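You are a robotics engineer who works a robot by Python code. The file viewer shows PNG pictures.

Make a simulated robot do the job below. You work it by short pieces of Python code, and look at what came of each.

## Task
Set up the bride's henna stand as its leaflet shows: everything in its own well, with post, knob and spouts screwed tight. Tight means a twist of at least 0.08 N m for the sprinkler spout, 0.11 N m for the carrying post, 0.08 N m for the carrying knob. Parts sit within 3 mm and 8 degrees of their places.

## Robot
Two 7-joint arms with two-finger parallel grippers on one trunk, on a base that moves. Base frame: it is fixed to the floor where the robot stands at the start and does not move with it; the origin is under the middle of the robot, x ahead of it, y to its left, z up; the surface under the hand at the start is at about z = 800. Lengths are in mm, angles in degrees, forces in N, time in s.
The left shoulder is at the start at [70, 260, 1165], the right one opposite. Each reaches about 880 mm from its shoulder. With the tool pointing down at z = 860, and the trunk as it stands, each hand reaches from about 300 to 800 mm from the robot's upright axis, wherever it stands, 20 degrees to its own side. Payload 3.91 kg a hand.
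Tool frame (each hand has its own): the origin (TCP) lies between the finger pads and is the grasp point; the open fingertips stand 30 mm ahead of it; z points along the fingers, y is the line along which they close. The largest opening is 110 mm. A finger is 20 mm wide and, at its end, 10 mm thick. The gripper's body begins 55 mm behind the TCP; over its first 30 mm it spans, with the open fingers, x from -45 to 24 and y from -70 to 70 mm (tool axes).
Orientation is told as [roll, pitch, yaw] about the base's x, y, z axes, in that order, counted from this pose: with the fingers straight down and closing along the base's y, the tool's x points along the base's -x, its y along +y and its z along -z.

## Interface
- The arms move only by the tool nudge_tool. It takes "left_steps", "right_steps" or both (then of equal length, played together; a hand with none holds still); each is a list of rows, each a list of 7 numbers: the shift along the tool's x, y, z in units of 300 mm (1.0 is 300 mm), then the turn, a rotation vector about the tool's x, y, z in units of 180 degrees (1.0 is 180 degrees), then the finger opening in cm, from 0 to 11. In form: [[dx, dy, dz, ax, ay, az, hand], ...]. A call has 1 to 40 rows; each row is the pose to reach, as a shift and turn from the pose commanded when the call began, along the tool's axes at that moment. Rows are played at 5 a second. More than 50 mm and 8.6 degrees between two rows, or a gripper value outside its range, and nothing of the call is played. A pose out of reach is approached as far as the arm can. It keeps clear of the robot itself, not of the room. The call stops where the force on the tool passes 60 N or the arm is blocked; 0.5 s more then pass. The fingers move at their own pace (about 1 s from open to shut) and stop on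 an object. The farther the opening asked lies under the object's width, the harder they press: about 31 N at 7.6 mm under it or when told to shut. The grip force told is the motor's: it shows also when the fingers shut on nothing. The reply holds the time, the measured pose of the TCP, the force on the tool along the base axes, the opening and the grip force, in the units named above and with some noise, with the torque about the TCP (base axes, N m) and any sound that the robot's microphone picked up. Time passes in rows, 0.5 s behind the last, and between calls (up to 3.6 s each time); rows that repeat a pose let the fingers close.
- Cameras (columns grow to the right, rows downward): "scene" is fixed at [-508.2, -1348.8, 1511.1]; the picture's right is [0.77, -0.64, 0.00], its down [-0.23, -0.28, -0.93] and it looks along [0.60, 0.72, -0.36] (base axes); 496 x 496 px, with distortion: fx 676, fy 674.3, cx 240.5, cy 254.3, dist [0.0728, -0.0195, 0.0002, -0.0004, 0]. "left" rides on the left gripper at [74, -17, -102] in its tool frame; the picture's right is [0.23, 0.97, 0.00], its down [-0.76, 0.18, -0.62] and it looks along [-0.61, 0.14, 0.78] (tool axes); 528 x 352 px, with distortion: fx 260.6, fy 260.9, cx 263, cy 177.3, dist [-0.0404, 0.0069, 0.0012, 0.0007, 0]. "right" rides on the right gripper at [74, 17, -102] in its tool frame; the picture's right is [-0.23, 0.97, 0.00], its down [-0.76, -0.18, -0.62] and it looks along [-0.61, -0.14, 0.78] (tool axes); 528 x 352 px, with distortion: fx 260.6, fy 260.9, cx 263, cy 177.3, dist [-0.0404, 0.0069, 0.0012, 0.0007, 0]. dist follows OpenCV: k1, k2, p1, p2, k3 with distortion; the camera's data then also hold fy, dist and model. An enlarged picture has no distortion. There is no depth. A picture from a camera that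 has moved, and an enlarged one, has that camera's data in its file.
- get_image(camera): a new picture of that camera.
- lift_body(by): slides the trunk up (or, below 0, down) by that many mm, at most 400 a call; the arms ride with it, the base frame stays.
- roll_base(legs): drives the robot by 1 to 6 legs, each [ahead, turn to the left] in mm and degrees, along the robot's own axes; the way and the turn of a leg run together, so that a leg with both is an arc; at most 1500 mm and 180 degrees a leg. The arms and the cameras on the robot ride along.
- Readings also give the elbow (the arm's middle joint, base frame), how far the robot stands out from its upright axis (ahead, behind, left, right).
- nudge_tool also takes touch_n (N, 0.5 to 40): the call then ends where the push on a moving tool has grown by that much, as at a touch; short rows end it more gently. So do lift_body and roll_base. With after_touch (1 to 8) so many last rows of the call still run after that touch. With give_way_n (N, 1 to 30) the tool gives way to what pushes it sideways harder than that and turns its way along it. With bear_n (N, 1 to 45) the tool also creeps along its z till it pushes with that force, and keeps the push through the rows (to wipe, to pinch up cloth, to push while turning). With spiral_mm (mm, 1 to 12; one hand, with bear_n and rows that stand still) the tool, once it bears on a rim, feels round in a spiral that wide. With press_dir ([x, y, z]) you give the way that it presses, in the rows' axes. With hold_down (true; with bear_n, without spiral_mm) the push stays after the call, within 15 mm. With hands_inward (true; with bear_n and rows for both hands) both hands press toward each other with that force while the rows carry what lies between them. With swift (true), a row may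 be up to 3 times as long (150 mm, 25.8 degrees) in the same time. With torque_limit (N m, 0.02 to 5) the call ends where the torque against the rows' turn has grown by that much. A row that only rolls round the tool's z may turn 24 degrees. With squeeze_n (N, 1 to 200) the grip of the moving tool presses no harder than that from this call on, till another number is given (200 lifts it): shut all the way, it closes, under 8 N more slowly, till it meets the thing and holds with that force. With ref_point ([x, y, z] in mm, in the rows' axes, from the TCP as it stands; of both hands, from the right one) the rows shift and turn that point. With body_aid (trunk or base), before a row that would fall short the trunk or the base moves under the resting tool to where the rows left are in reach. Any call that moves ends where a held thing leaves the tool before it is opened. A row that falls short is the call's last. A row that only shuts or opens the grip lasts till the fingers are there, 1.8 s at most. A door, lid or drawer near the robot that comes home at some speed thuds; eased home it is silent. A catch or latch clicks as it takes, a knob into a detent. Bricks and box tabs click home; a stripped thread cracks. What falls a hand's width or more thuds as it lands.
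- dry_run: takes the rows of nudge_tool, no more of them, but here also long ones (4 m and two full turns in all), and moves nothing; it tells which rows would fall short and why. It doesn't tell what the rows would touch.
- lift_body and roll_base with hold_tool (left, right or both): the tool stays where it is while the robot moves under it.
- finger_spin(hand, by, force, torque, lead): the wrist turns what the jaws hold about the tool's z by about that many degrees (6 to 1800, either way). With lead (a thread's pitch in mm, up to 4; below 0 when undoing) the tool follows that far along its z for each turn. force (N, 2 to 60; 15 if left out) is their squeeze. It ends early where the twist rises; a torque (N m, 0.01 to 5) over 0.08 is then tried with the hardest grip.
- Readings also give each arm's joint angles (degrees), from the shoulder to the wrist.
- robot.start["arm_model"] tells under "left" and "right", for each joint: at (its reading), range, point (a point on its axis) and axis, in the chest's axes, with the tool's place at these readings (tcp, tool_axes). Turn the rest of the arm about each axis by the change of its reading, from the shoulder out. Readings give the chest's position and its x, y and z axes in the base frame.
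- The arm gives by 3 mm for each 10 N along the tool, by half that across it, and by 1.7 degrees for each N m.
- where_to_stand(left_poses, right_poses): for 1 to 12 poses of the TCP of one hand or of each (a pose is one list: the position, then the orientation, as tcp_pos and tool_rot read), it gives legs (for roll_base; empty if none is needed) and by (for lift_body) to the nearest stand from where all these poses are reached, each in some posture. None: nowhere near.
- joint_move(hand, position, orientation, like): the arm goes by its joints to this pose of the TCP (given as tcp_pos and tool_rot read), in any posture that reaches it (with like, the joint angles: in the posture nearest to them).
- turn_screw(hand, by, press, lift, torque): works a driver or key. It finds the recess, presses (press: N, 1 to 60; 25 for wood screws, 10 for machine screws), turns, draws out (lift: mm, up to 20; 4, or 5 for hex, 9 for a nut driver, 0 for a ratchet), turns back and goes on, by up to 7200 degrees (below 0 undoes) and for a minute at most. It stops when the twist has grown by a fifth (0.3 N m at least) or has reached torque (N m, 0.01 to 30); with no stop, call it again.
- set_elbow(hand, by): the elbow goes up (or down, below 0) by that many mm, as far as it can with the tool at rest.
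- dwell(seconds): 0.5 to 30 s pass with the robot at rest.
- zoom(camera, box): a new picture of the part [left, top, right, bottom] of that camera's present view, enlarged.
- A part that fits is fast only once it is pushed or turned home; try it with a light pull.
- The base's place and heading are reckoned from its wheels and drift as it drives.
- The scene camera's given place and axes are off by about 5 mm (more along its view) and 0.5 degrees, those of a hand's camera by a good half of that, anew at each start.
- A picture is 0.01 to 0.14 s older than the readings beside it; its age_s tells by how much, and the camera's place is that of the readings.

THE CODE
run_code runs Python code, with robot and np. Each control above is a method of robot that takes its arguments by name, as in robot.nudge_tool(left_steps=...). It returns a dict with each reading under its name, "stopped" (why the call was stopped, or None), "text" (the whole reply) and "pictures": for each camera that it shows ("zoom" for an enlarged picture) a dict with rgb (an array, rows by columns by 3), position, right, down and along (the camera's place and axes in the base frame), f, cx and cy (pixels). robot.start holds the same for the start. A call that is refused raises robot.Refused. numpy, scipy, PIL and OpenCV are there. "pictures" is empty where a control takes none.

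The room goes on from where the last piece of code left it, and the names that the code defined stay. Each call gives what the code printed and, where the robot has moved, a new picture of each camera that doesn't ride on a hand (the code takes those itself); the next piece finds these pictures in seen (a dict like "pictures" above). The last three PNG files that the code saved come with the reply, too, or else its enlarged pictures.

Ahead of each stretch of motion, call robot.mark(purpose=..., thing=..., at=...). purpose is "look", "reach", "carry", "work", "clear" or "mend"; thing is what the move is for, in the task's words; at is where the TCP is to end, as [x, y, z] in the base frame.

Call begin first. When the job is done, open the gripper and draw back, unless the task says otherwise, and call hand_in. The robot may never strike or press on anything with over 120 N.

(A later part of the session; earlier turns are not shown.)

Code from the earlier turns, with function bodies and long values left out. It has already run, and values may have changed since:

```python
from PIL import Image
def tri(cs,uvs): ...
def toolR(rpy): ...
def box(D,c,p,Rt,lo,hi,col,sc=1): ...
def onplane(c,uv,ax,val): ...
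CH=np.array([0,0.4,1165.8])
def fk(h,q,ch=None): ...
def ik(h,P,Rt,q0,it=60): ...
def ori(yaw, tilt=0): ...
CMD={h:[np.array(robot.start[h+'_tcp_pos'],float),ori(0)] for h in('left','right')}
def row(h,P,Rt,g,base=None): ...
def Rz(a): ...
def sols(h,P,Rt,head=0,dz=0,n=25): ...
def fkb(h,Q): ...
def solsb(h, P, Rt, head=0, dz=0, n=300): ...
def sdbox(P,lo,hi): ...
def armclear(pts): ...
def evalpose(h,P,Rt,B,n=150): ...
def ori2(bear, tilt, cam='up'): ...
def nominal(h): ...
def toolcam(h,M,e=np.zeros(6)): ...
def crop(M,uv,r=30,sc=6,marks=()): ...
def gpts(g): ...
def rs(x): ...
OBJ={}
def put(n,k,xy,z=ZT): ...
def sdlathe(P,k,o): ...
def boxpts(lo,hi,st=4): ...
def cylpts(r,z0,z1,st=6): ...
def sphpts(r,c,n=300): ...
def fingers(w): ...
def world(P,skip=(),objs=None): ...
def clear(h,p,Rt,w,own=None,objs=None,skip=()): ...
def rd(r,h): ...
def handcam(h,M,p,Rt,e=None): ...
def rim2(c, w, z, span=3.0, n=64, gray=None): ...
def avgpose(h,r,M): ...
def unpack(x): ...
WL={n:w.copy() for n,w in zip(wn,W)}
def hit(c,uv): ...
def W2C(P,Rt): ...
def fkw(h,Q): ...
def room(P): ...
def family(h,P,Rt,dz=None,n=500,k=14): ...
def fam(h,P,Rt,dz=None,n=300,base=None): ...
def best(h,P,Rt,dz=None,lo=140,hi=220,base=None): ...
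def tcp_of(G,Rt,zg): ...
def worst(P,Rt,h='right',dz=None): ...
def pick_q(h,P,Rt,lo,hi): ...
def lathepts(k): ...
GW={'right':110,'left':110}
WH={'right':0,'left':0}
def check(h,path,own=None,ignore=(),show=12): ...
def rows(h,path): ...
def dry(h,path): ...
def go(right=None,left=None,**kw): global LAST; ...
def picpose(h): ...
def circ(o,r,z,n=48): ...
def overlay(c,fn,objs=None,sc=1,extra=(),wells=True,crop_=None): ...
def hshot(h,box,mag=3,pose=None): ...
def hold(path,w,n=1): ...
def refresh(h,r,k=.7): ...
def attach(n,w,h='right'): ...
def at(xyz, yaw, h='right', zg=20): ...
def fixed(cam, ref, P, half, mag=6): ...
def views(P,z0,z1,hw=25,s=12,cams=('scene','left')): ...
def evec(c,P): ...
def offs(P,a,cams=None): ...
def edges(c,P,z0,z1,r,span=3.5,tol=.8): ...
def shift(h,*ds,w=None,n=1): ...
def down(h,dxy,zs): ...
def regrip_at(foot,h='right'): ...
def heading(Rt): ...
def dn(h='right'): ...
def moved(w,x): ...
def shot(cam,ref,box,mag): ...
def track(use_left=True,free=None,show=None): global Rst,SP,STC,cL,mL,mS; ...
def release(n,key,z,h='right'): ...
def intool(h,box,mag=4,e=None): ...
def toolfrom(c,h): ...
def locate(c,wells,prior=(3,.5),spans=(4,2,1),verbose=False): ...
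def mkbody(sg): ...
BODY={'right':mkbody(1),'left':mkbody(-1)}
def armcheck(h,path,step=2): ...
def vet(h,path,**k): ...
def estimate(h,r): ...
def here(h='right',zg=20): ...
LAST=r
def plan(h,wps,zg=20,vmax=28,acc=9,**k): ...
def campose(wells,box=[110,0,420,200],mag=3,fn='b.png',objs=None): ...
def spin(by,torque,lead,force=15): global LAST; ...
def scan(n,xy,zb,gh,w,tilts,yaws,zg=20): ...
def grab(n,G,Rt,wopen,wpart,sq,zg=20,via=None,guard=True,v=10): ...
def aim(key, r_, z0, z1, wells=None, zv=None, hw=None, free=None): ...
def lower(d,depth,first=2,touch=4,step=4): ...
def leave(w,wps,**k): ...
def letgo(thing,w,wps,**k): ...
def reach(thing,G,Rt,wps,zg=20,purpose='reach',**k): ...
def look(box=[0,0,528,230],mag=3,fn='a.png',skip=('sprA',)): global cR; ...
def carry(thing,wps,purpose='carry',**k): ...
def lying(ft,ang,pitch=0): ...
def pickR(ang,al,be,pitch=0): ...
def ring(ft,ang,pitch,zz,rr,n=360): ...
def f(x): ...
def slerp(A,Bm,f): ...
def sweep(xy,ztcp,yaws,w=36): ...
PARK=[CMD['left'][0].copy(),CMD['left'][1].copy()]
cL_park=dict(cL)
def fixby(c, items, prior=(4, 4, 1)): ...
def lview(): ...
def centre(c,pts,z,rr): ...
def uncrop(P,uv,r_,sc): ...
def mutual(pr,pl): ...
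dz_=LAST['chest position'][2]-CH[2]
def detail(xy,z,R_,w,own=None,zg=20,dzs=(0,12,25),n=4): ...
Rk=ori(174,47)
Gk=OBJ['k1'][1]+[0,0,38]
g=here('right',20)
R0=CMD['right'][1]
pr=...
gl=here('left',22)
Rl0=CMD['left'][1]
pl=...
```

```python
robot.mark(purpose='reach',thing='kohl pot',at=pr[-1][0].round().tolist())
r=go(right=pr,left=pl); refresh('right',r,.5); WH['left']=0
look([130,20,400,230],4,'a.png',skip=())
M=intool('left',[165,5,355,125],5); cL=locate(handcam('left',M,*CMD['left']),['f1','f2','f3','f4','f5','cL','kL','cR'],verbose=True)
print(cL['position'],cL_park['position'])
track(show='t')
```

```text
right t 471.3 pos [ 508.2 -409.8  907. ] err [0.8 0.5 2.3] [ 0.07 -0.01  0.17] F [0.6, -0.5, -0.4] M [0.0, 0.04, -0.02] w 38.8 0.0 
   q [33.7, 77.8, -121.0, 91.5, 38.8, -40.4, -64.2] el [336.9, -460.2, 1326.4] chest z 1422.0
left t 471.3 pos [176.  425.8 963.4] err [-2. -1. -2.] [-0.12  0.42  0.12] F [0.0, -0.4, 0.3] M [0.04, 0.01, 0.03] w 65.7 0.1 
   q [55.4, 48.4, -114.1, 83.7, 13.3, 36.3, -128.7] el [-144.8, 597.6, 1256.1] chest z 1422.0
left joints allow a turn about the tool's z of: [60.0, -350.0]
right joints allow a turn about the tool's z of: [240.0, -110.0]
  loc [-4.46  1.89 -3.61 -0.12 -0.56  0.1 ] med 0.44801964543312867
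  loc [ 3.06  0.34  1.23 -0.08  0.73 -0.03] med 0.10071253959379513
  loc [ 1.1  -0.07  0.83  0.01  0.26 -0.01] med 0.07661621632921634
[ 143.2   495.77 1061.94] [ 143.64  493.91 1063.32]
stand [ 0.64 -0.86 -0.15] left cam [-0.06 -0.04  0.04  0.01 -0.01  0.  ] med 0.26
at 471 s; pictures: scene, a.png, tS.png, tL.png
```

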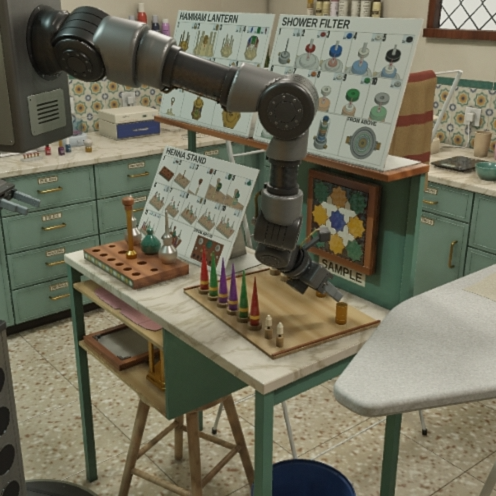

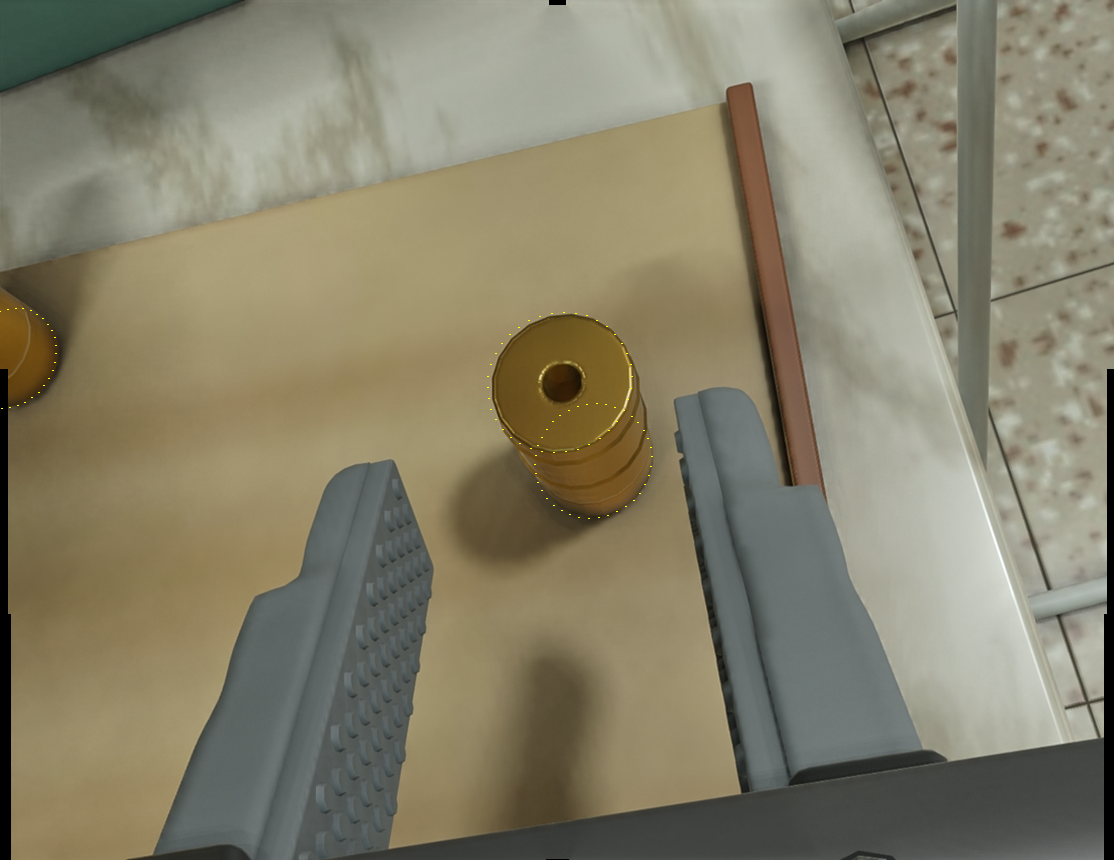

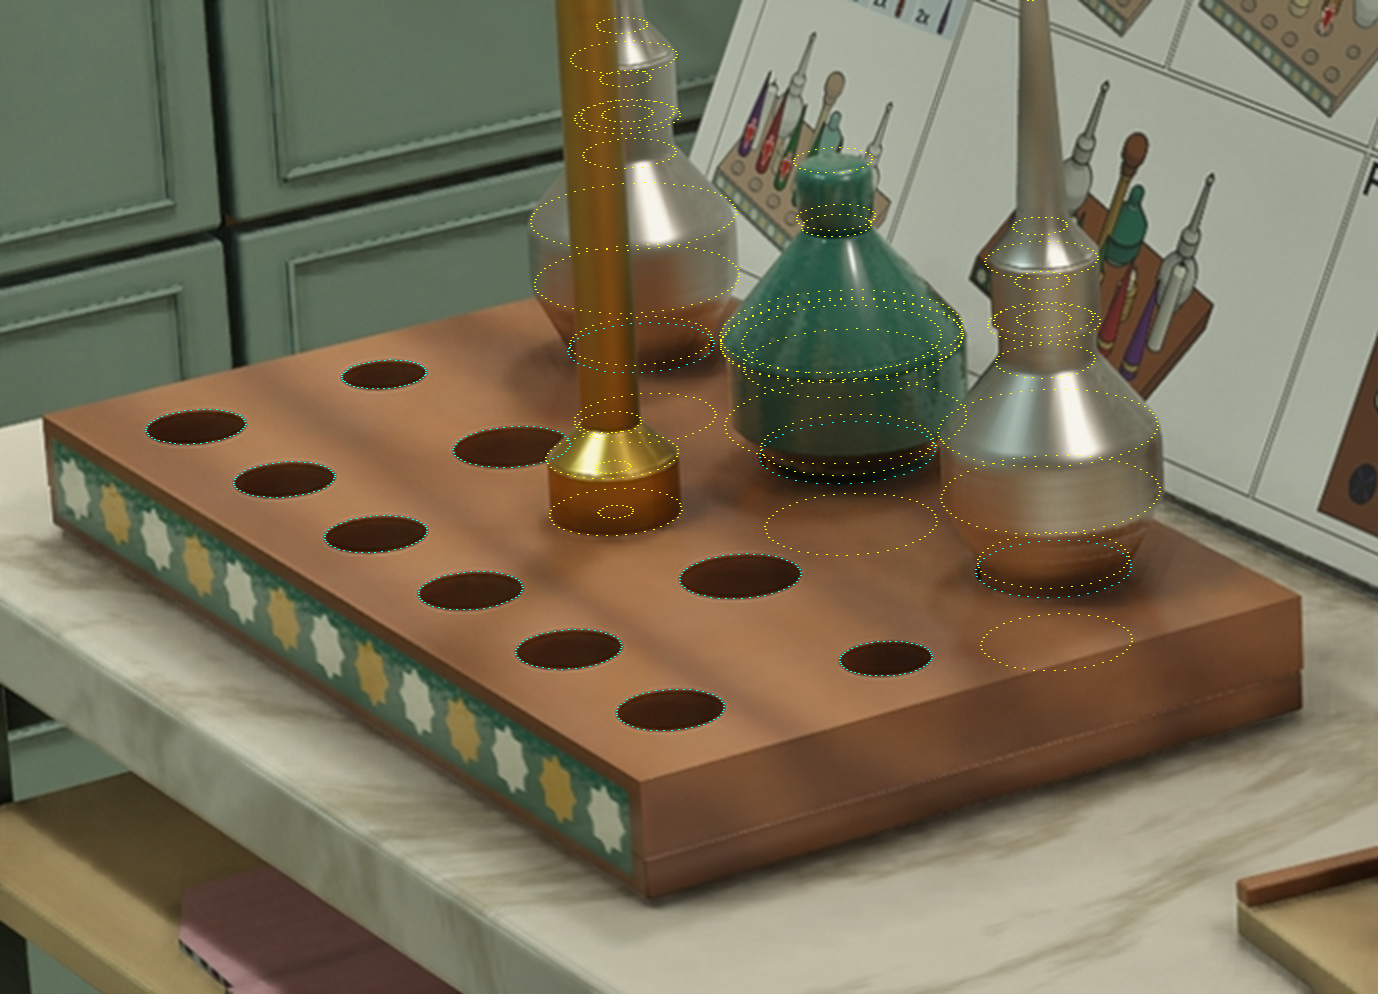

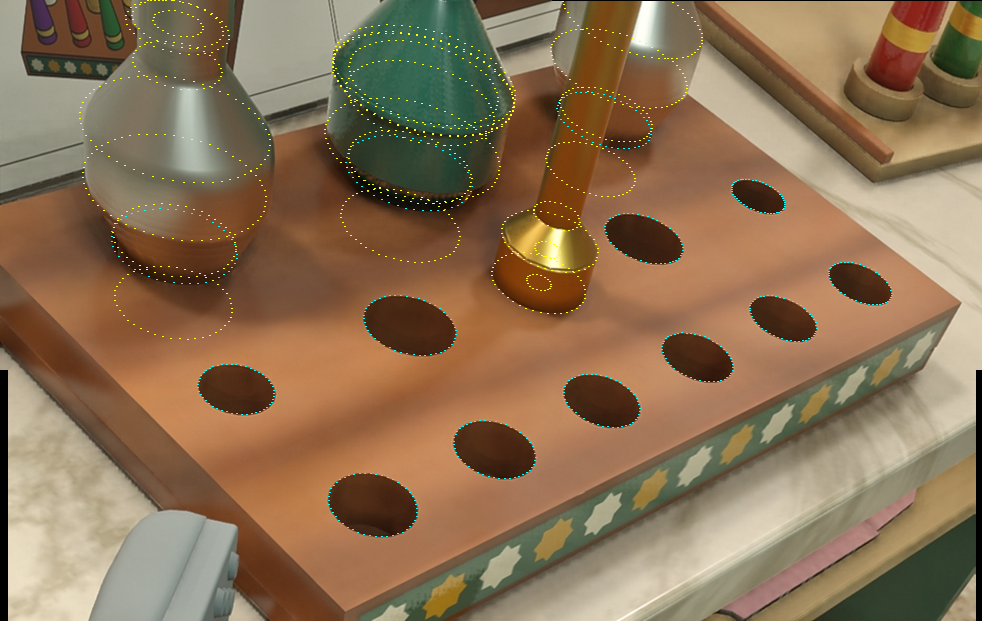

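```python
r=grab('k1',Gk,Rk,39,25,20,v=14)
look([130,60,400,290],4,'a.png',skip=())
w=WL['kL'][:2]; f0=OBJ['k1'][1].copy()
wps=[(*at(f0+[-2,0,35],174),0,20,14),(*at([520,-350,945],178),0,60,28),(*at([400,-60,975],196),0,80),(*at([305,60,935],196),0,50,28),(*at([300,215,880],180),0,45,24),(*at([w[0]-25,w[1]+3,858],173),0,18,16),(*at([*w,850],173),0,7,9),(*at([*w,835],173),0,0,6)]
pr=plan('right',wps,vmax=34); check('right',pr,show=16); armcheck('right',pr,3); dry('right',pr[:40])
```

```text
6 rows; fing-k1 6.2@3 | fing-tray 23.9@5 | fing-table 29.9@5
right t 474.2 pos [ 545.5 -415.6  858.1] err [ 1.7 -1.5 -0.5] [ 0.07 -0.01  0.17] F [-0.5, -0.1, 0.5] M [0.0, 0.01, -0.01] w 38.8 0.1 
   q [31.8, 70.0, -118.6, 75.4, 31.8, -35.0, -54.2] el [346.4, -432.6, 1281.3] chest z 1422.0
right joints allow a turn about the tool's z of: [360.0, -130.0]
right t 475.3 pos [ 544.7 -416.3  858. ] err [ 0.9 -2.2 -0.6] [ 0.07 -0.01 -0.33] F [-0.8, 0.0, -0.4] M [-0.03, -0.03, 0.0] w 25.2 17.7 
   q [31.8, 69.9, -118.3, 75.6, 31.4, -35.5, -53.8] el [347.5, -433.0, 1283.2] chest z 1422.0
right joints allow a turn about the tool's z of: [360.0, -130.0]
foot in tool [-27.69   0.    45.36]
40 rows; load-stand 6.1@39 | load-tray 7.4@0 | load-table 13.4@0 | fing-post 19.7@38 | body-knob 20.3@39 | fing-sprB 23.2@39 | load-post 23.9@38 | fing-stand 29.5@39 | fing-tray 30.8@0 | fing-lid 30.8@39 | fing-stud 31.4@39 | fing-bowl 32.0@39 | load-sprB 32.9@38 | fing-sp1 33.3@37 | body-post 34.7@37 | load-stud 34.9@38 | load-c2 35.7@14 | fing-table 36.8@0 | load-c1 37.1@16 | load-lid 38.4@39 | load-bowl 38.4@38
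arm (joint margin/room): 0:59/139 3:49/162 6:37/165 9:23/192 12:14/177 15:8/101 18:9/88 21:6/97 24:3/121 27:5/163 30:8/191 33:13/167 36:19/161 39:21/153
dry: right hand would fall short: row 16, 17, 18, 19, 20, 21, 22, 23, 24, 25, 26, 27, 28, 29, 30, 31, 32, 33, 34, 35, 36, 37, 38, 39, 40 (row 16: the arm would meet the robot's body; short by 10.0 mm and 1.0 degrees; another posture of the arm reaches the last pose; with body_aid the robot looks for a place from which the rows are in reach)
at 475 s; pictures: scene, a.png
```

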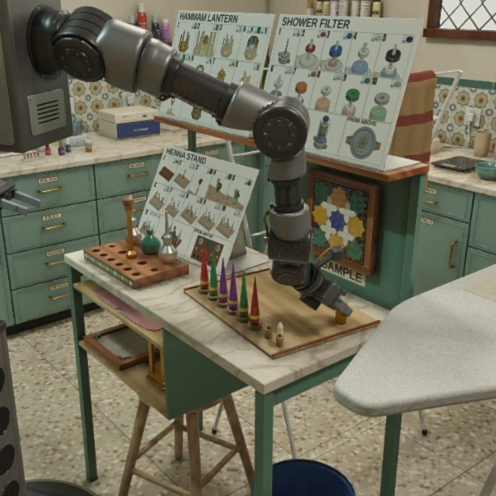

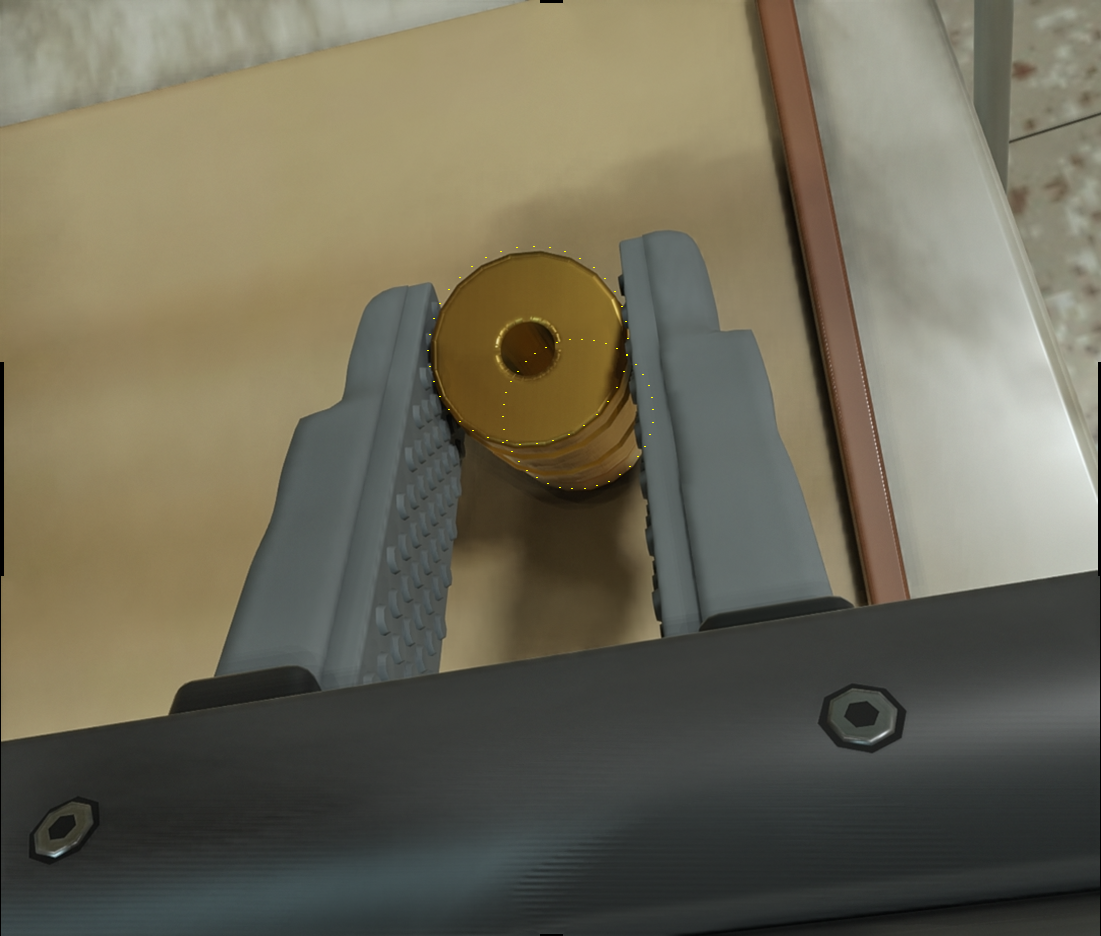

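```python
dz_=LAST['chest position'][2]-CH[2]
def best(P,Rt):
    f=fam('right',P,Rt,dz_,n=150)
    if f is None: return '  --  '
    ang,mg,cl,Q,pts=f; k=np.where((ang>40)&(ang<160)&(Q[:,1]<110))[0]
    if not len(k): return '  xx  '
    i=k[mg[k].argmax()]; return f'{mg[i]:3.0f}@{ang[i]:3.0f}'
ys=list(range(170,261,10)); print(' '*18,'    '.join(f'{y:4d}' for y in ys))
for P in ([500,-200,945],[480,-80,945],[480,-40,900],[420,0,900],[400,-60,975],[340,30,870],[330,100,870],[320,160,870],[320,200,870],[330,240,865],[371,242,835]):
    out=[]
    for y in ys:
        G_,R_=at(P,y); out.append(best(tcp_of(G_,R_,20),R_))
    print(f'{str(P):18s}',' '.join(out))
print(robot.start['arm_model']['right'] if False else [ (j['range']) for j in robot.start['arm_model']['right']['joints']] if 'joints' in robot.start['arm_model']['right'] else robot.start['arm_model']['right'].keys())
```

```text
170     180     190     200     210     220     230     240     250     260
[500, -200, 945]    22@ 54  22@ 54  22@ 49  25@152  27@120  30@114  33@ 43  38@ 44  42@ 45  46@ 47
[480, -80, 945]     18@ 93  22@ 99  12@114  21@ 66  21@ 59  24@144  27@129  31@118  34@ 90  38@ 84
[480, -40, 900]     20@ 94  28@ 80  23@ 75  30@ 73  30@ 71  31@ 64  33@116  36@102  40@ 89  44@ 70
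[420, 0, 900]       10@102  17@ 87  23@ 73  21@ 52  26@ 92  26@ 70  27@ 67  29@130  32@115  35@ 93
[400, -60, 975]      1@156   9@115   8@ 62   7@ 43   7@143   8@103  10@ 84  13@130  17@121  21@110
[340, 30, 870]       3@110   8@100  13@ 84  17@ 80  20@ 60  19@107  27@ 84  27@ 75  29@ 66  31@ 68
[330, 100, 870]      2@118   7@109  12@101  18@ 86  24@ 76  15@120  31@101  30@ 88  31@ 90  33@ 77
[320, 160, 870]      3@124   8@116  13@108  19@100  26@ 87  15@127  36@111  35@ 99  35@ 98  36@115
[320, 200, 870]      5@125   9@117  15@113  21@105  28@ 93  27@105  40@114  39@103  39@ 95  40@ 92
[330, 240, 865]     10@125  14@120  19@115  26@104  34@111  39@113  44@116  45@105  46@107  47@103
[371, 242, 835]     20@119  24@113  29@117  33@109  37@109  41@113  44@112  48@108  50@103  51@ 98
dict_keys(['at', 'range', 'point', 'axis', 'slides', 'tcp', 'tool_axes'])
at 475 s; pictures: none, as the robot has not moved
```

```python
def trial(wps,show=14,**k):
    pr=plan('right',wps,**k); o=check('right',pr,show=show); armcheck('right',pr,3); dry('right',pr[:40]); return pr
wps=[(*at(f0+[-2,0,35],175),0,20,16),(*at([525,-320,925],190),0,70,32),(*at([470,-50,935],222),0,70),(*at([335,30,885],226),0,55),(*at([318,205,870],203),0,40,30),(*at([w[0]-28,w[1]+2,858],179),0,18,22),(*at([*w,850],173),0,7,11),(*at([*w,835],173),0,0,6)]
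pr=trial(wps,vmax=36)
```

```text
45 rows; load-stand 6.1@44 | load-tray 7.5@0 | load-table 13.5@0 | fing-post 16.6@32 | body-knob 20.3@44 | fing-sprB 23.2@44 | load-post 23.9@43 | fing-stand 29.5@44 | fing-lid 30.8@44 | fing-tray 30.9@0 | fing-stud 31.4@44 | fing-bowl 32.0@44 | load-sprB 32.9@43 | load-c1 33.0@19 | fing-sp1 33.3@42 | body-post 34.6@42 | load-stud 34.9@43
arm (joint margin/room): 0:59/138 3:57/155 6:43/165 9:36/167 12:32/172 15:26/162 18:24/126 21:22/106 24:23/125 27:26/109 30:22/148 33:19/169 36:16/166 39:18/165 42:20/158 44:21/153
dry: right hand would fall short: row 29, 30, 31, 32, 33, 34, 35, 36, 37, 38, 39, 40 (row 29: joint 5, 7 at its end (1 is at the shoulder); short by 19.0 mm and 3.0 degrees; another posture of the arm reaches the last pose; with body_aid the robot looks for a place from which the rows are in reach)
at 475 s; pictures: scene
```

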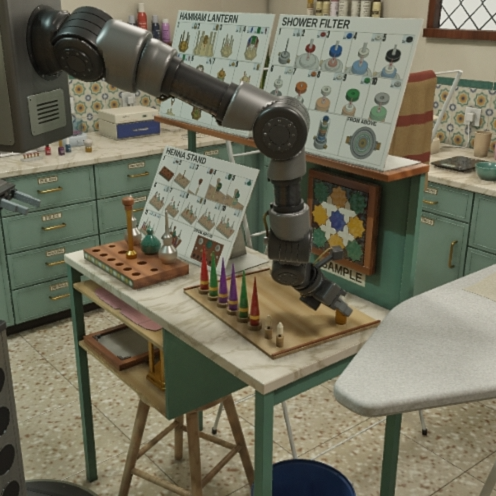

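```python
am=robot.start['arm_model']['right']; print(am['range'])
np.set_printoptions(precision=0,suppress=True,linewidth=200)
for i in (0,12,20,24,27,30,33,36,39,44):
    f=fam('right',pr[i][0],pr[i][1],dz_,n=500); ang,mg,cl,Q,pts=f; print(i,pr[i][0],heading(pr[i][1]))
    for a in range(50,171,20):
        k=np.where((abs(ang-a)<5)&(Q[:,1]<110))[0]
        s_=[]
        for sg in (-1,1):
            kk=k[np.sign(Q[k,5])==sg]
            if len(kk): j=kk[mg[kk].argmax()]; s_.append(f'{Q[j]} m{mg[j]:.0f}')
        if s_: print('    ',a,'  '.join(s_))
np.set_printoptions(precision=2,suppress=True,linewidth=200)
```

```text
[[-66.0, 170.0], [-23.0, 147.0], [-147.0, 147.0], [2.0, 144.0], [-84.0, 84.0], [-115.0, 115.0], [-172.0, 172.0]]
0 [ 544. -414.  866.] 174.10820325315967
     50 [-12.  69. -53.  79.  23. -29. -77.] m54
     70 [-27.  59. -20.  79.  14. -25. -93.] m39
     90 [ -29.   43.    9.   80.   -0.  -23. -116.] m37
     110 [ -25.   32.   24.   80.  -10.  -24. -131.] m41
     130 [ -19.   23.   38.   79.  -18.  -26. -146.] m26
     150 [ -13.   17.   50.   79.  -25.  -30. -158.] m14
     170 [  -4.   10.   66.   78.  -31.  -35. -174.] m-2
12 [ 499. -263.  978.] 197.19206734182964
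     50 [  4.  83. -72. 113.  32. -37. -97.] m31
     70 [ -41.   69.  -10.  114.   13.  -35. -106.] m25
     90 [ -40.   48.   13.  114.  -10.  -35. -117.] m26
     110 [ -33.   33.   27.  114.  -28.  -37. -126.] m30
     130 [ -24.   20.   40.  113.  -45.  -40. -134.] m31
     150 [ -16.   12.   52.  112.  -58.  -44. -141.] m26
     170 [  -4.    4.   68.  110.  -74.  -49. -148.] m10
20 [417. -36. 970.] 223.23961972643733
     50 [  60.   55. -139.  121.   51.  -50. -115.] m8
     70 [  45.   61. -115.  122.   39.  -49. -119.] m22
     90 [  14.   61.  -71.  122.   22.  -47. -125.] m22
     110 [ -15.   44.  -23.  122.   -5.  -47. -135.] m22
     130 [ -19.   31.   -5.  122.  -20.  -47. -141.] m22
     150 [ -19.   15.   11.  122.  -38.  -49. -147.] m22
     170 [ -15.    4.   24.  121.  -52.  -51. -152.] m20
24 [331.  34. 938.] 224.91462153731518
     70 [  47.   35. -137.  118.   83.  -59. -141.] m1
     90 [  31.   42. -111.  119.   66.  -56. -147.] m18
     110 [  19.   43.  -93.  120.   56.  -54. -151.] m21
     130 [  -1.   40.  -63.  121.   40.  -51. -158.] m14
     150 [ -17.   27.  -35.  121.   20.  -49. -166.] m6
     170 [ -23.   14.  -17.  121.    5.  -49. -173.] m-1
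27 [314. 118. 928.] 213.39079422071504
     70 [  61.   18. -127.  112.  -27.  -89.  -28.] m20
     90 [  49.   17. -105.  107.  -84.  -92.    8.] m0
     130 [  19.   21.  -92.  107.   84.  -62. -172.] m-0
     150 [  11.   20.  -79.  108.   76.  -58. -177.] m-5
     170 [ -6.  10. -50. 110.  57. -49. 171.] m1
30 [308. 189. 921.] 202.8116961630271
     90 [  51.    5. -133.   93.   75.  -95. -115.] m9
     110 [ 45.  13. -98.  98. -41. -93. -34.] m22
     170 [  8.  -0. -65.  92.  79. -51. 174.] m-2
33 [316. 220. 916.] 191.55889871386083
     110 [  44.    9. -101.   89.   -1.  -96.  -63.] m19
36 [327. 237. 911.] 181.25514792899406
     110 [ 40.  -6. -76.  63. -83. -99.   4.] m1
39 [341. 244. 906.] 176.457100591716
     50 [  62.  -22. -129.   54.  -84.  -45.   43.] m0
     110 [ 41.  -5. -77.  62. -67. -97.  -8.] m17
     130 [  39.   -5. -105.   62.   66.  -97. -115.] m18
44 [357. 243. 886.] 173.0
     90 [ 47. -10. -89.  49. -70. -84.   5.] m13
     110 [ 42.  -3. -82.  61. -43. -93. -25.] m20
     130 [ 39.  -2. -95.  64.  31. -94. -86.] m21
     150 [  31.  -11.  -89.   48.   72.  -82. -129.] m12
at 475 s; pictures: none, as the robot has not moved
```

```python
import time,re,itertools
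def ok(pr,h='right'):
    idx=np.unique(np.linspace(0,len(pr)-1,min(40,len(pr))).round().astype(int))
    t=robot.dry_run(**{h+'_steps':rows(h,[pr[i] for i in idx])})['text']
    if 'every row' in t: return 'OK'
    m=re.search(r'\(row (\d+): ([^;]*);',t); n=len(re.search(r'row ([\d, ]+) \(',t).group(1).split(','))
    return f'{m.group(1)}x{n}:'+m.group(2).replace("the arm would meet the robot's body",'body').replace(' at its end (1 is at the shoulder)','').replace('joint ','j')
def pathk(h1,h2,h3,x2=335,z2=885):
    return [(*at(f0+[-2,0,35],175),0,20,16),(*at([525,-320,925],(175+h1)/2-5),0,70,32),(*at([470,-50,935],h1),0,70),(*at([x2,30,z2],h2),0,55),(*at([318,205,866],h3),0,40,30),(*at([w[0]-28,w[1]+2,856],(h3+173*3)/4),0,18,22),(*at([*w,848],173),0,7,11),(*at([*w,835],173),0,0,6)]
t0=time.time()
for h1,h2,h3 in [(190,190,185),(200,200,190),(200,205,200),(210,210,190),(210,210,205),(190,200,200),(220,240,230),(230,250,240),(200,190,180),(215,200,185),(180,190,190),(235,235,210)]:
    print(h1,h2,h3,ok(plan('right',pathk(h1,h2,h3),vmax=36)),round(time.time()-t0))
```

```text
190 190 185 16x20:j5, 7 1
200 200 190 17x20:j5, 7 1
200 205 200 18x23:j5, 7 2
210 210 190 21x19:j5, 7 2
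210 210 205 20x21:j5, 7 3
190 200 200 16x25:j5, 7 4
220 240 230 OK 4
230 250 240 OK 4
200 190 180 17x18:j5, 7 5
215 200 185 21x17:j5, 7 5
180 190 190 14x24:j5, 7 6
235 235 210 30x11:j5, 7 6
at 475 s; pictures: scene
```

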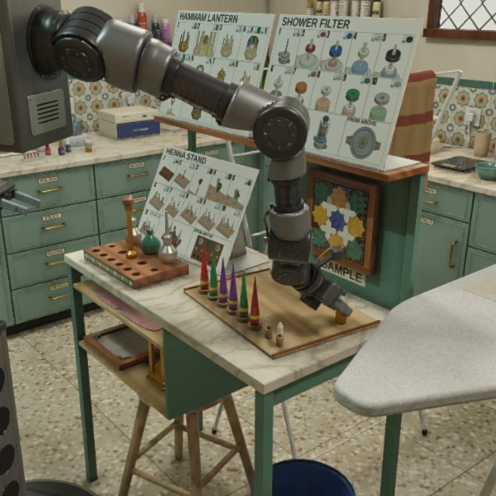

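```python
for h1,h2,h3 in [(215,235,225),(220,232,230),(220,240,220),(220,240,215),(210,240,230),(225,245,225),(220,228,228)]:
    print(h1,h2,h3,ok(plan('right',pathk(h1,h2,h3),vmax=36)))
def pathk2(h1,h2,h3):
    return [(*at(f0+[-2,0,35],176),0,20,18),(*at([525,-320,925],195),0,70,34),(*at([465,-50,940],h1),0,70),(*at([330,30,885],h2),0,55),(*at([312,200,866],h3),0,40),(*at([w[0]-35,w[1]+2,856],186),0,18),(*at([*w,848],173),0,7),(*at([*w,835],173),0,0,6)]
pr=trial(pathk2(224,244,226),vmax=38); print(ok(pr))
```

```text
215 235 225 OK
220 232 230 OK
220 240 220 OK
220 240 215 OK
210 240 230 OK
225 245 225 OK
220 228 228 OK
48 rows; load-stand 6.1@47 | load-tray 7.3@0 | load-table 13.3@0 | fing-post 19.1@32 | body-knob 20.3@47 | fing-sprB 23.2@47 | load-post 23.9@46 | fing-stand 29.5@47 | load-c1 29.6@16 | fing-tray 30.8@0 | fing-lid 30.8@47 | fing-stud 31.4@47 | fing-bowl 32.0@47 | load-sprB 32.9@46 | fing-sp1 33.9@45 | body-post 34.9@46 | load-stud 34.9@46
arm (joint margin/room): 0:50/138 3:55/153 6:46/165 9:35/166 12:28/176 15:24/133 18:22/113 21:24/102 24:28/100 27:34/114 30:31/118 33:32/138 36:22/170 39:19/168 42:20/162 45:20/158 47:21/153
dry: every row is in reach
OK
at 475 s; pictures: scene
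```

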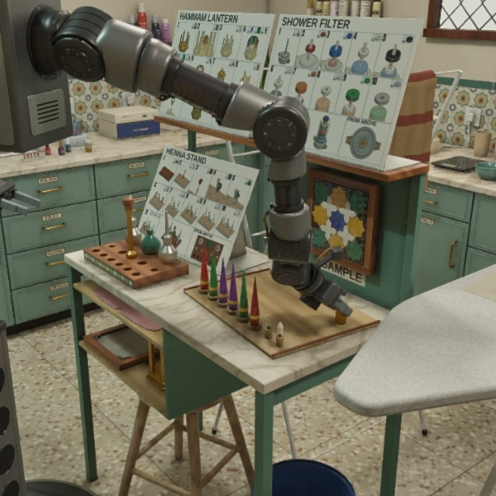

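```python
full=[(*at(f0+[-2,0,35],176),0,20,18),(*at([525,-320,928],195),0,70,32),(*at([470,-45,945],220),0,70),(*at([330,30,888],238),0,55),(*at([303,205,866],225),0,40),(*at([w[0]-38,w[1]+3,856],186),0,18),(*at([*w,848],173),0,7),(*at([*w,835],173),0,0,6)]
pr=plan('right',full,vmax=35); print(len(pr),ok(pr))
def run2(thing,wps,cut,purpose='carry',**k):
    # a long path in two calls, cut at a waypoint
    pr=plan('right',wps,**k); o=check('right',pr,show=12); t=ok(pr)
    if t!='OK' or o[0][1][0]<2.5: print('NOT RUN',t); return None
    robot.mark(purpose=purpose,thing=thing,at=pr[-1][0].round().tolist())
    if len(pr)<=40: r=go(right=pr); refresh('right',r,.5); return r
    p1=plan('right',wps[:cut+1],**k); r=go(right=p1)
    if r['stopped'] or np.linalg.norm(rd(r,'right')[0]-p1[-1][0])>8: print('HALTED'); return None
    p2=plan('right',wps[cut+1:],**k); o=check('right',p2,show=12); t=ok(p2)
    if t!='OK' or o[0][1][0]<2.5: print('second half NOT RUN',t); return None
    r=go(right=p2); refresh('right',r,.5); return r
r=run2('kohl pot',full,4,vmax=35)
if r: d=aim('kL',12.8,837,850)
```

```text
48 OK
48 rows; load-stand 6.1@47 | load-tray 7.3@0 | load-table 13.3@0 | fing-post 19.7@47 | body-knob 20.3@47 | fing-sprB 23.2@47 | load-post 23.9@46 | fing-stand 29.5@47
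right t 481.9 pos [291.6 192.9 915.9] err [-1.3 -2.  -1.3] [-0.16 -0.05 -0.15] F [-0.3, -0.7, -0.7] M [-0.02, 0.01, 0.01] w 25.1 17.1 
   q [33.0, 18.9, -104.5, 100.8, 57.2, -66.6, -141.8] el [314.9, -153.6, 1109.5] chest z 1421.6
right joints allow a turn about the tool's z of: [230.0, -190.0]
18 rows; load-stand 6.1@17 | fing-post 19.7@17 | body-knob 20.3@17 | fing-sprB 23.2@17 | load-post 23.9@17 | fing-stand 29.5@17
right t 486.0 pos [356.5 239.8 884.3] err [-0.5 -3.6 -1.9] [-0.27  0.11 -0.09] F [0.1, 0.0, 0.2] M [-0.03, -0.01, 0.0] w 25.1 17.7 
   q [35.3, -6.6, -96.5, 55.2, 60.5, -90.2, -113.6] el [240.5, -0.3, 1115.9] chest z 1421.5
right joints allow a turn about the tool's z of: [30.0, -200.0]
stand [ 0.62 -0.87 -0.14] left cam [ 0.26  0.04 -0.15 -0.04 -0.04  0.01] med 0.27
edges [(-0.5, 13.0), (1.7, 12.85)] offset xy [-1.22 -1.19]
at 486 s; pictures: scene, a.png
```

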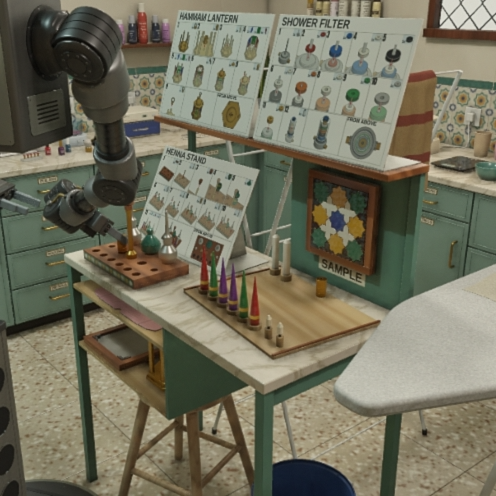

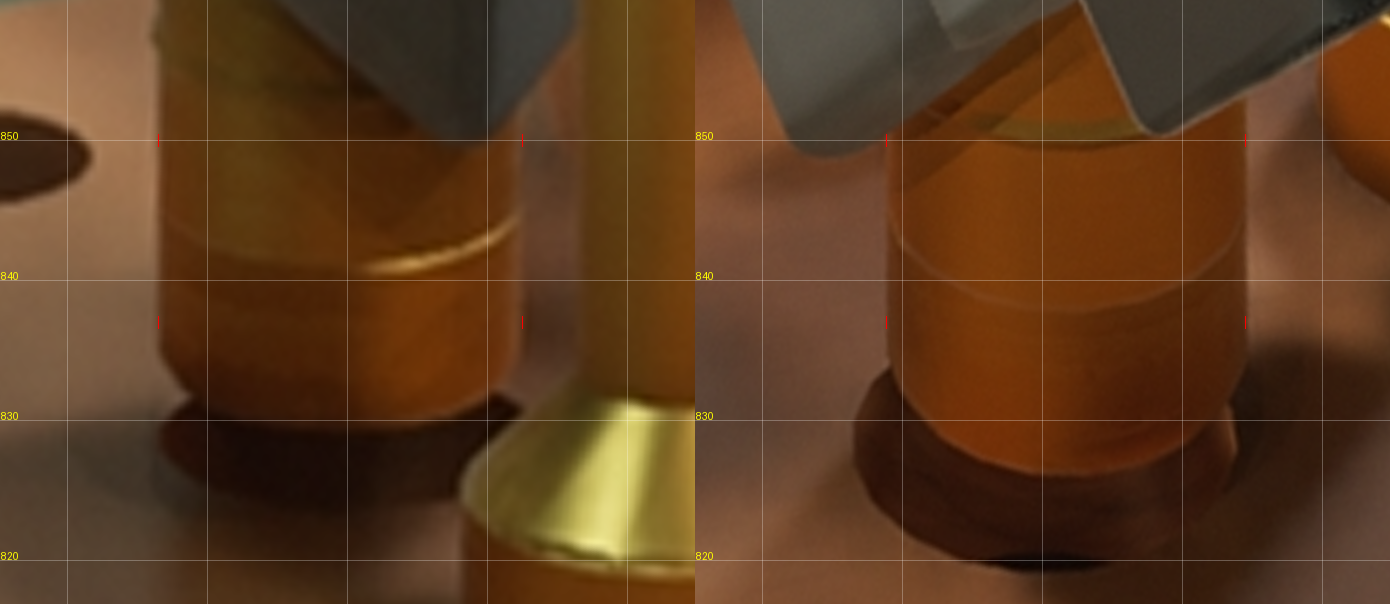

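```python
r=lower(np.array([-1.0,-1.2]),22.5)
im,cs=views(WL['kL'],815,865,25,14); Image.fromarray(im).save('a.png')
```

```text
right t 488.4 pos [357.1 242.  863. ] err [-0.5 -2.   3.3] [-0.17 -0.03 -0.04] F [-0.1, 0.7, -0.4] M [-0.02, -0.03, -0.01] w 25.1 17.7 
   q [32.1, -8.3, -91.4, 49.3, 54.7, -83.2, -110.3] el [217.9, 1.0, 1107.0] chest z 1421.5
right joints allow a turn about the tool's z of: [10.0, -190.0]
stopped in row 9 (right hand): the force on the tool changed by as much as was asked; the commanded pose now lies on the row's line, as far along as the tool got
went down about 23.4 of 22.5
at 488 s; pictures: scene, a.png
```

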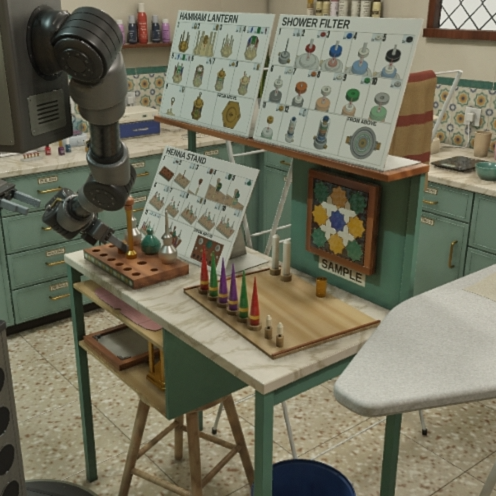

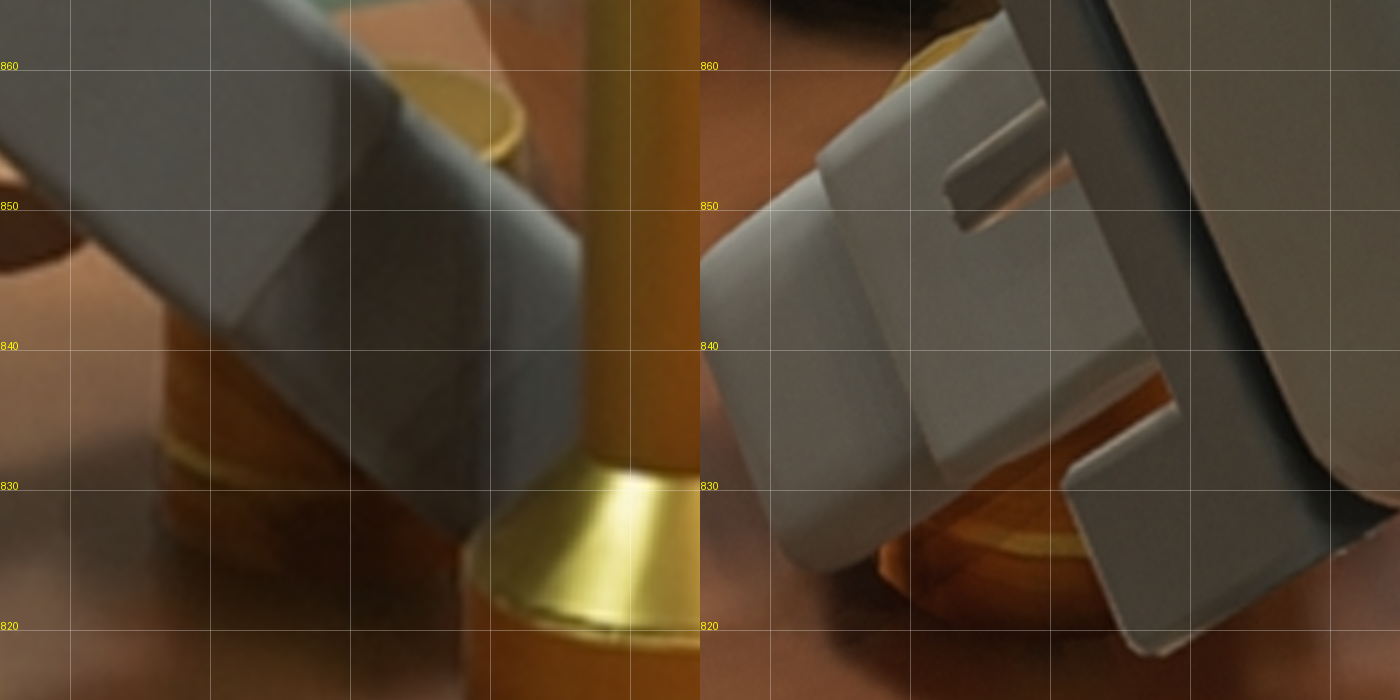

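```python
release('k1','kL',811)
for t in (28,33,38):
    for y in (205,215,225,235): print('kR',t,y,detail(WL['kR'],849,ori(y,t),35),'|',best(tcp_of([*WL['kR'][:2],870],ori(y,t),20),ori(y,t)))
for t in (28,33,38):
    for y in (175,190,205): print('k2',t,y,detail(OBJ['k2'][1],845,ori(y,t),39,'k2'),'|',worst(tcp_of(OBJ['k2'][1]+[0,0,60],ori(y,t),20),ori(y,t),'right',dz_))
```

```text
kR 28 205 f-stand 7 f-post 7 f-sprA 15 f-stud 18 |  40@121
kR 28 215 f-stand 7 f-post 7 f-sprA 16 f-stud 19 |  45@112
kR 28 225 f-stand 7 f-post 10 f-sprA 17 f-stud 21 |  44@ 98
kR 28 235 f-stand 7 b-sp2 13 f-post 14 f-sprA 15 |  44@127
kR 33 205 f-stand 6 f-post 7 f-sprA 15 f-stud 18 |  41@100
kR 33 215 f-stand 6 f-post 8 f-sprA 15 f-stud 19 |  43@ 89
kR 33 225 f-stand 6 f-post 10 f-sprA 17 f-stud 21 |  42@ 90
kR 33 235 f-stand 6 f-post 14 f-sprA 15 b-sp2 19 |  42@135
kR 38 205 f-stand 6 f-post 8 f-sprA 15 f-stud 19 |  40@123
kR 38 215 f-stand 6 f-post 8 f-sprA 15 f-stud 19 |  43@125
kR 38 225 f-stand 6 f-post 10 f-sprA 17 f-stud 21 |  42@129
kR 38 235 f-stand 6 f-post 14 f-sprA 15 b-sp2 24 |  42@127
k2 28 175 b-frame 20 f-tray 24 f-table 30 f-frame 36 | 30:26/16 50:61/18 70:59/23 90:52/31 110:48/44 130:48/61 150:38/64 170:1/64 190:21/64
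k2 28 190 b-frame 18 f-tray 24 f-table 30 f-frame 34 | 30:29/23 50:66/25 70:62/29 90:53/34 110:46/44 130:40/62 150:32/63 170:8/63 190:27/63
k2 28 205 b-frame 11 f-tray 24 f-frame 28 f-table 30 | 30:30/23 50:68/25 70:64/25 90:50/27 110:37/40 130:32/50 150:10/60 170:0/60 190:15/60
k2 33 175 f-tray 24 f-table 30 b-frame 35 f-frame 36 | 30:26/33 50:65/38 70:65/45 90:61/56 110:58/70 130:54/80 150:37/80 170:13/80 190:18/80
k2 33 190 f-tray 24 f-table 30 b-frame 33 f-frame 33 | 30:29/42 50:67/47 70:67/52 90:62/59 110:54/70 130:45/78 150:26/79 170:5/79 190:21/79
k2 33 205 b-frame 24 f-tray 24 f-frame 27 f-table 30 | 30:33/42 50:71/46 70:71/48 90:59/51 110:45/59 130:28/72 150:13/74 170:-1/74 190:27/74
k2 38 175 f-tray 24 f-table 30 f-frame 35 b-frame 49 | 30:22/50 50:63/59 70:64/69 90:64/82 110:61/95 130:53/97 150:33/97 170:13/97 190:14/97
k2 38 190 f-tray 24 f-table 30 f-frame 32 b-frame 48 | 30:29/60 50:66/69 70:66/77 90:65/84 110:58/94 130:42/96 150:25/96 170:-4/96 190:18/96
k2 38 205 f-tray 24 f-frame 26 f-table 30 b-frame 37 | 30:34/61 50:70/68 70:70/72 90:60/75 110:42/82 130:17/90 150:12/90 170:-3/90 190:13/90
at 488 s; pictures: none, as the robot has not moved
```

```python
def run3(thing,w,wps,cut,purpose='reach',pre=1,zg=20,**k):
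    # let go (opening w), then a flowing path, in two calls if it is long
    g0=GW['right']; p,Rt=CMD['right']; GW['right']=w; head=[(p,Rt,w)]*pre
    pr=head+plan('right',wps,zg=zg,**k); o=check('right',pr,show=12); t=ok(pr)
    if t!='OK' or o[0][1][0]<2.5: GW['right']=g0; print('NOT RUN',t); return None
    if len(pr)<=40:
        robot.mark(purpose=purpose,thing=thing,at=pr[-1][0].round().tolist()); r=go(right=pr); refresh('right',r,.5); return r
    p1=head+plan('right',wps[:cut+1],zg=zg,**k)
    if ok(p1)!='OK': GW['right']=g0; print('NOT RUN first half'); return None
    robot.mark(purpose=purpose,thing=thing,at=pr[-1][0].round().tolist()); r=go(right=p1)
    if r['stopped'] or np.linalg.norm(rd(r,'right')[0]-p1[-1][0])>8: print('HALTED'); return None
    p2=plan('right',wps[cut+1:],zg=zg,**k); o=check('right',p2,show=12); t=ok(p2)
    if t!='OK' or o[0][1][0]<2.5: print('second half NOT RUN',t); return None
    r=go(right=p2); refresh('right',r,.5); return r
def pre3(w,wps,**k):
    g0=GW['right']; p,Rt=CMD['right']; GW['right']=w
    pr=[(p,Rt,w)]+plan('right',wps,**k); o=check('right',pr,show=14); armcheck('right',pr,4); print(ok(pr)); GW['right']=g0; return pr
Rk=ori(188,35); Gk=OBJ['k2'][1]+[0,0,38]
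g=here(); R0=CMD['right'][1]
back=[(g-42*R0[:,2]+[0,0,4],ori(176,47),36,18,14),([302,212,903],ori(222,45),36,40),([332,35,920],ori(236,39),38,55),([465,-45,975],ori(216,35),39,70),([545,-235,930],ori(194,35),39,45),(Gk-50*Rk[:,2],Rk,39,0,24)]
pr=pre3(36,back,vmax=36)
```

```text
41 rows; fing-k1 4.2@2 | fing-stand 5.1@0 | fing-post 9.4@0 | body-knob 17.5@0 | fing-sprB 17.5@0 | fing-stud 20.4@0 | fing-bowl 25.4@0 | fing-lid 26.7@0 | body-post 28.1@0 | fing-k2 29.9@40 | fing-table 33.0@0
arm (joint margin/room): 0:21/142 4:18/164 8:21/167 12:31/148 16:30/121 20:29/100 24:21/98 28:23/107 32:31/121 36:46/93 40:57/72
OK
at 488 s; pictures: scene
```

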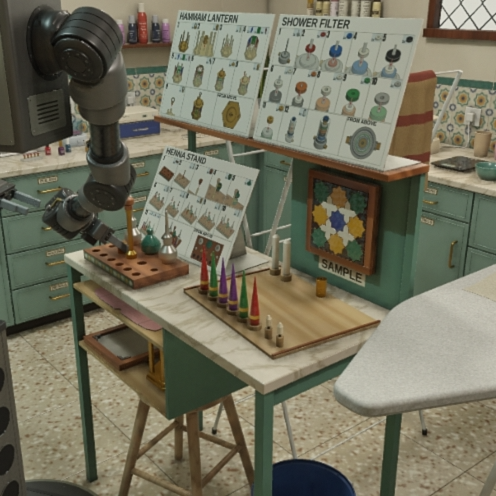

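```python
r=run3('second kohl pot',36,back,2,vmax=37.5)
if r: look([130,20,400,230],4,'a.png',skip=()); track(show='t')
```

```text
40 rows; fing-k1 4.2@2 | fing-stand 5.1@0 | fing-post 9.4@0 | body-knob 17.5@0 | fing-sprB 17.5@0 | fing-stud 20.4@0 | fing-bowl 25.4@0 | fing-lid 26.7@0 | body-post 28.1@0 | fing-k2 29.9@39
right t 497.4 pos [ 589.  -290.3  899.7] err [-0.4 -1.7 -2.6] [ 0.28 -0.26  0.17] F [-0.9, -0.6, -1.4] M [0.0, -0.01, -0.04] w 39.6 0.0 
   q [51.7, 72.5, -113.4, 86.8, 1.8, -27.1, -62.6] el [380.7, -419.6, 1328.6] chest z 1422.4
right joints allow a turn about the tool's z of: [240.0, -120.0]
stand [ 0.65 -0.85 -0.15] left cam [ 0.06 -0.28  0.25  0.03 -0.    0.  ] med 0.18
at 497 s; pictures: scene, a.png, tS.png, tL.png
```

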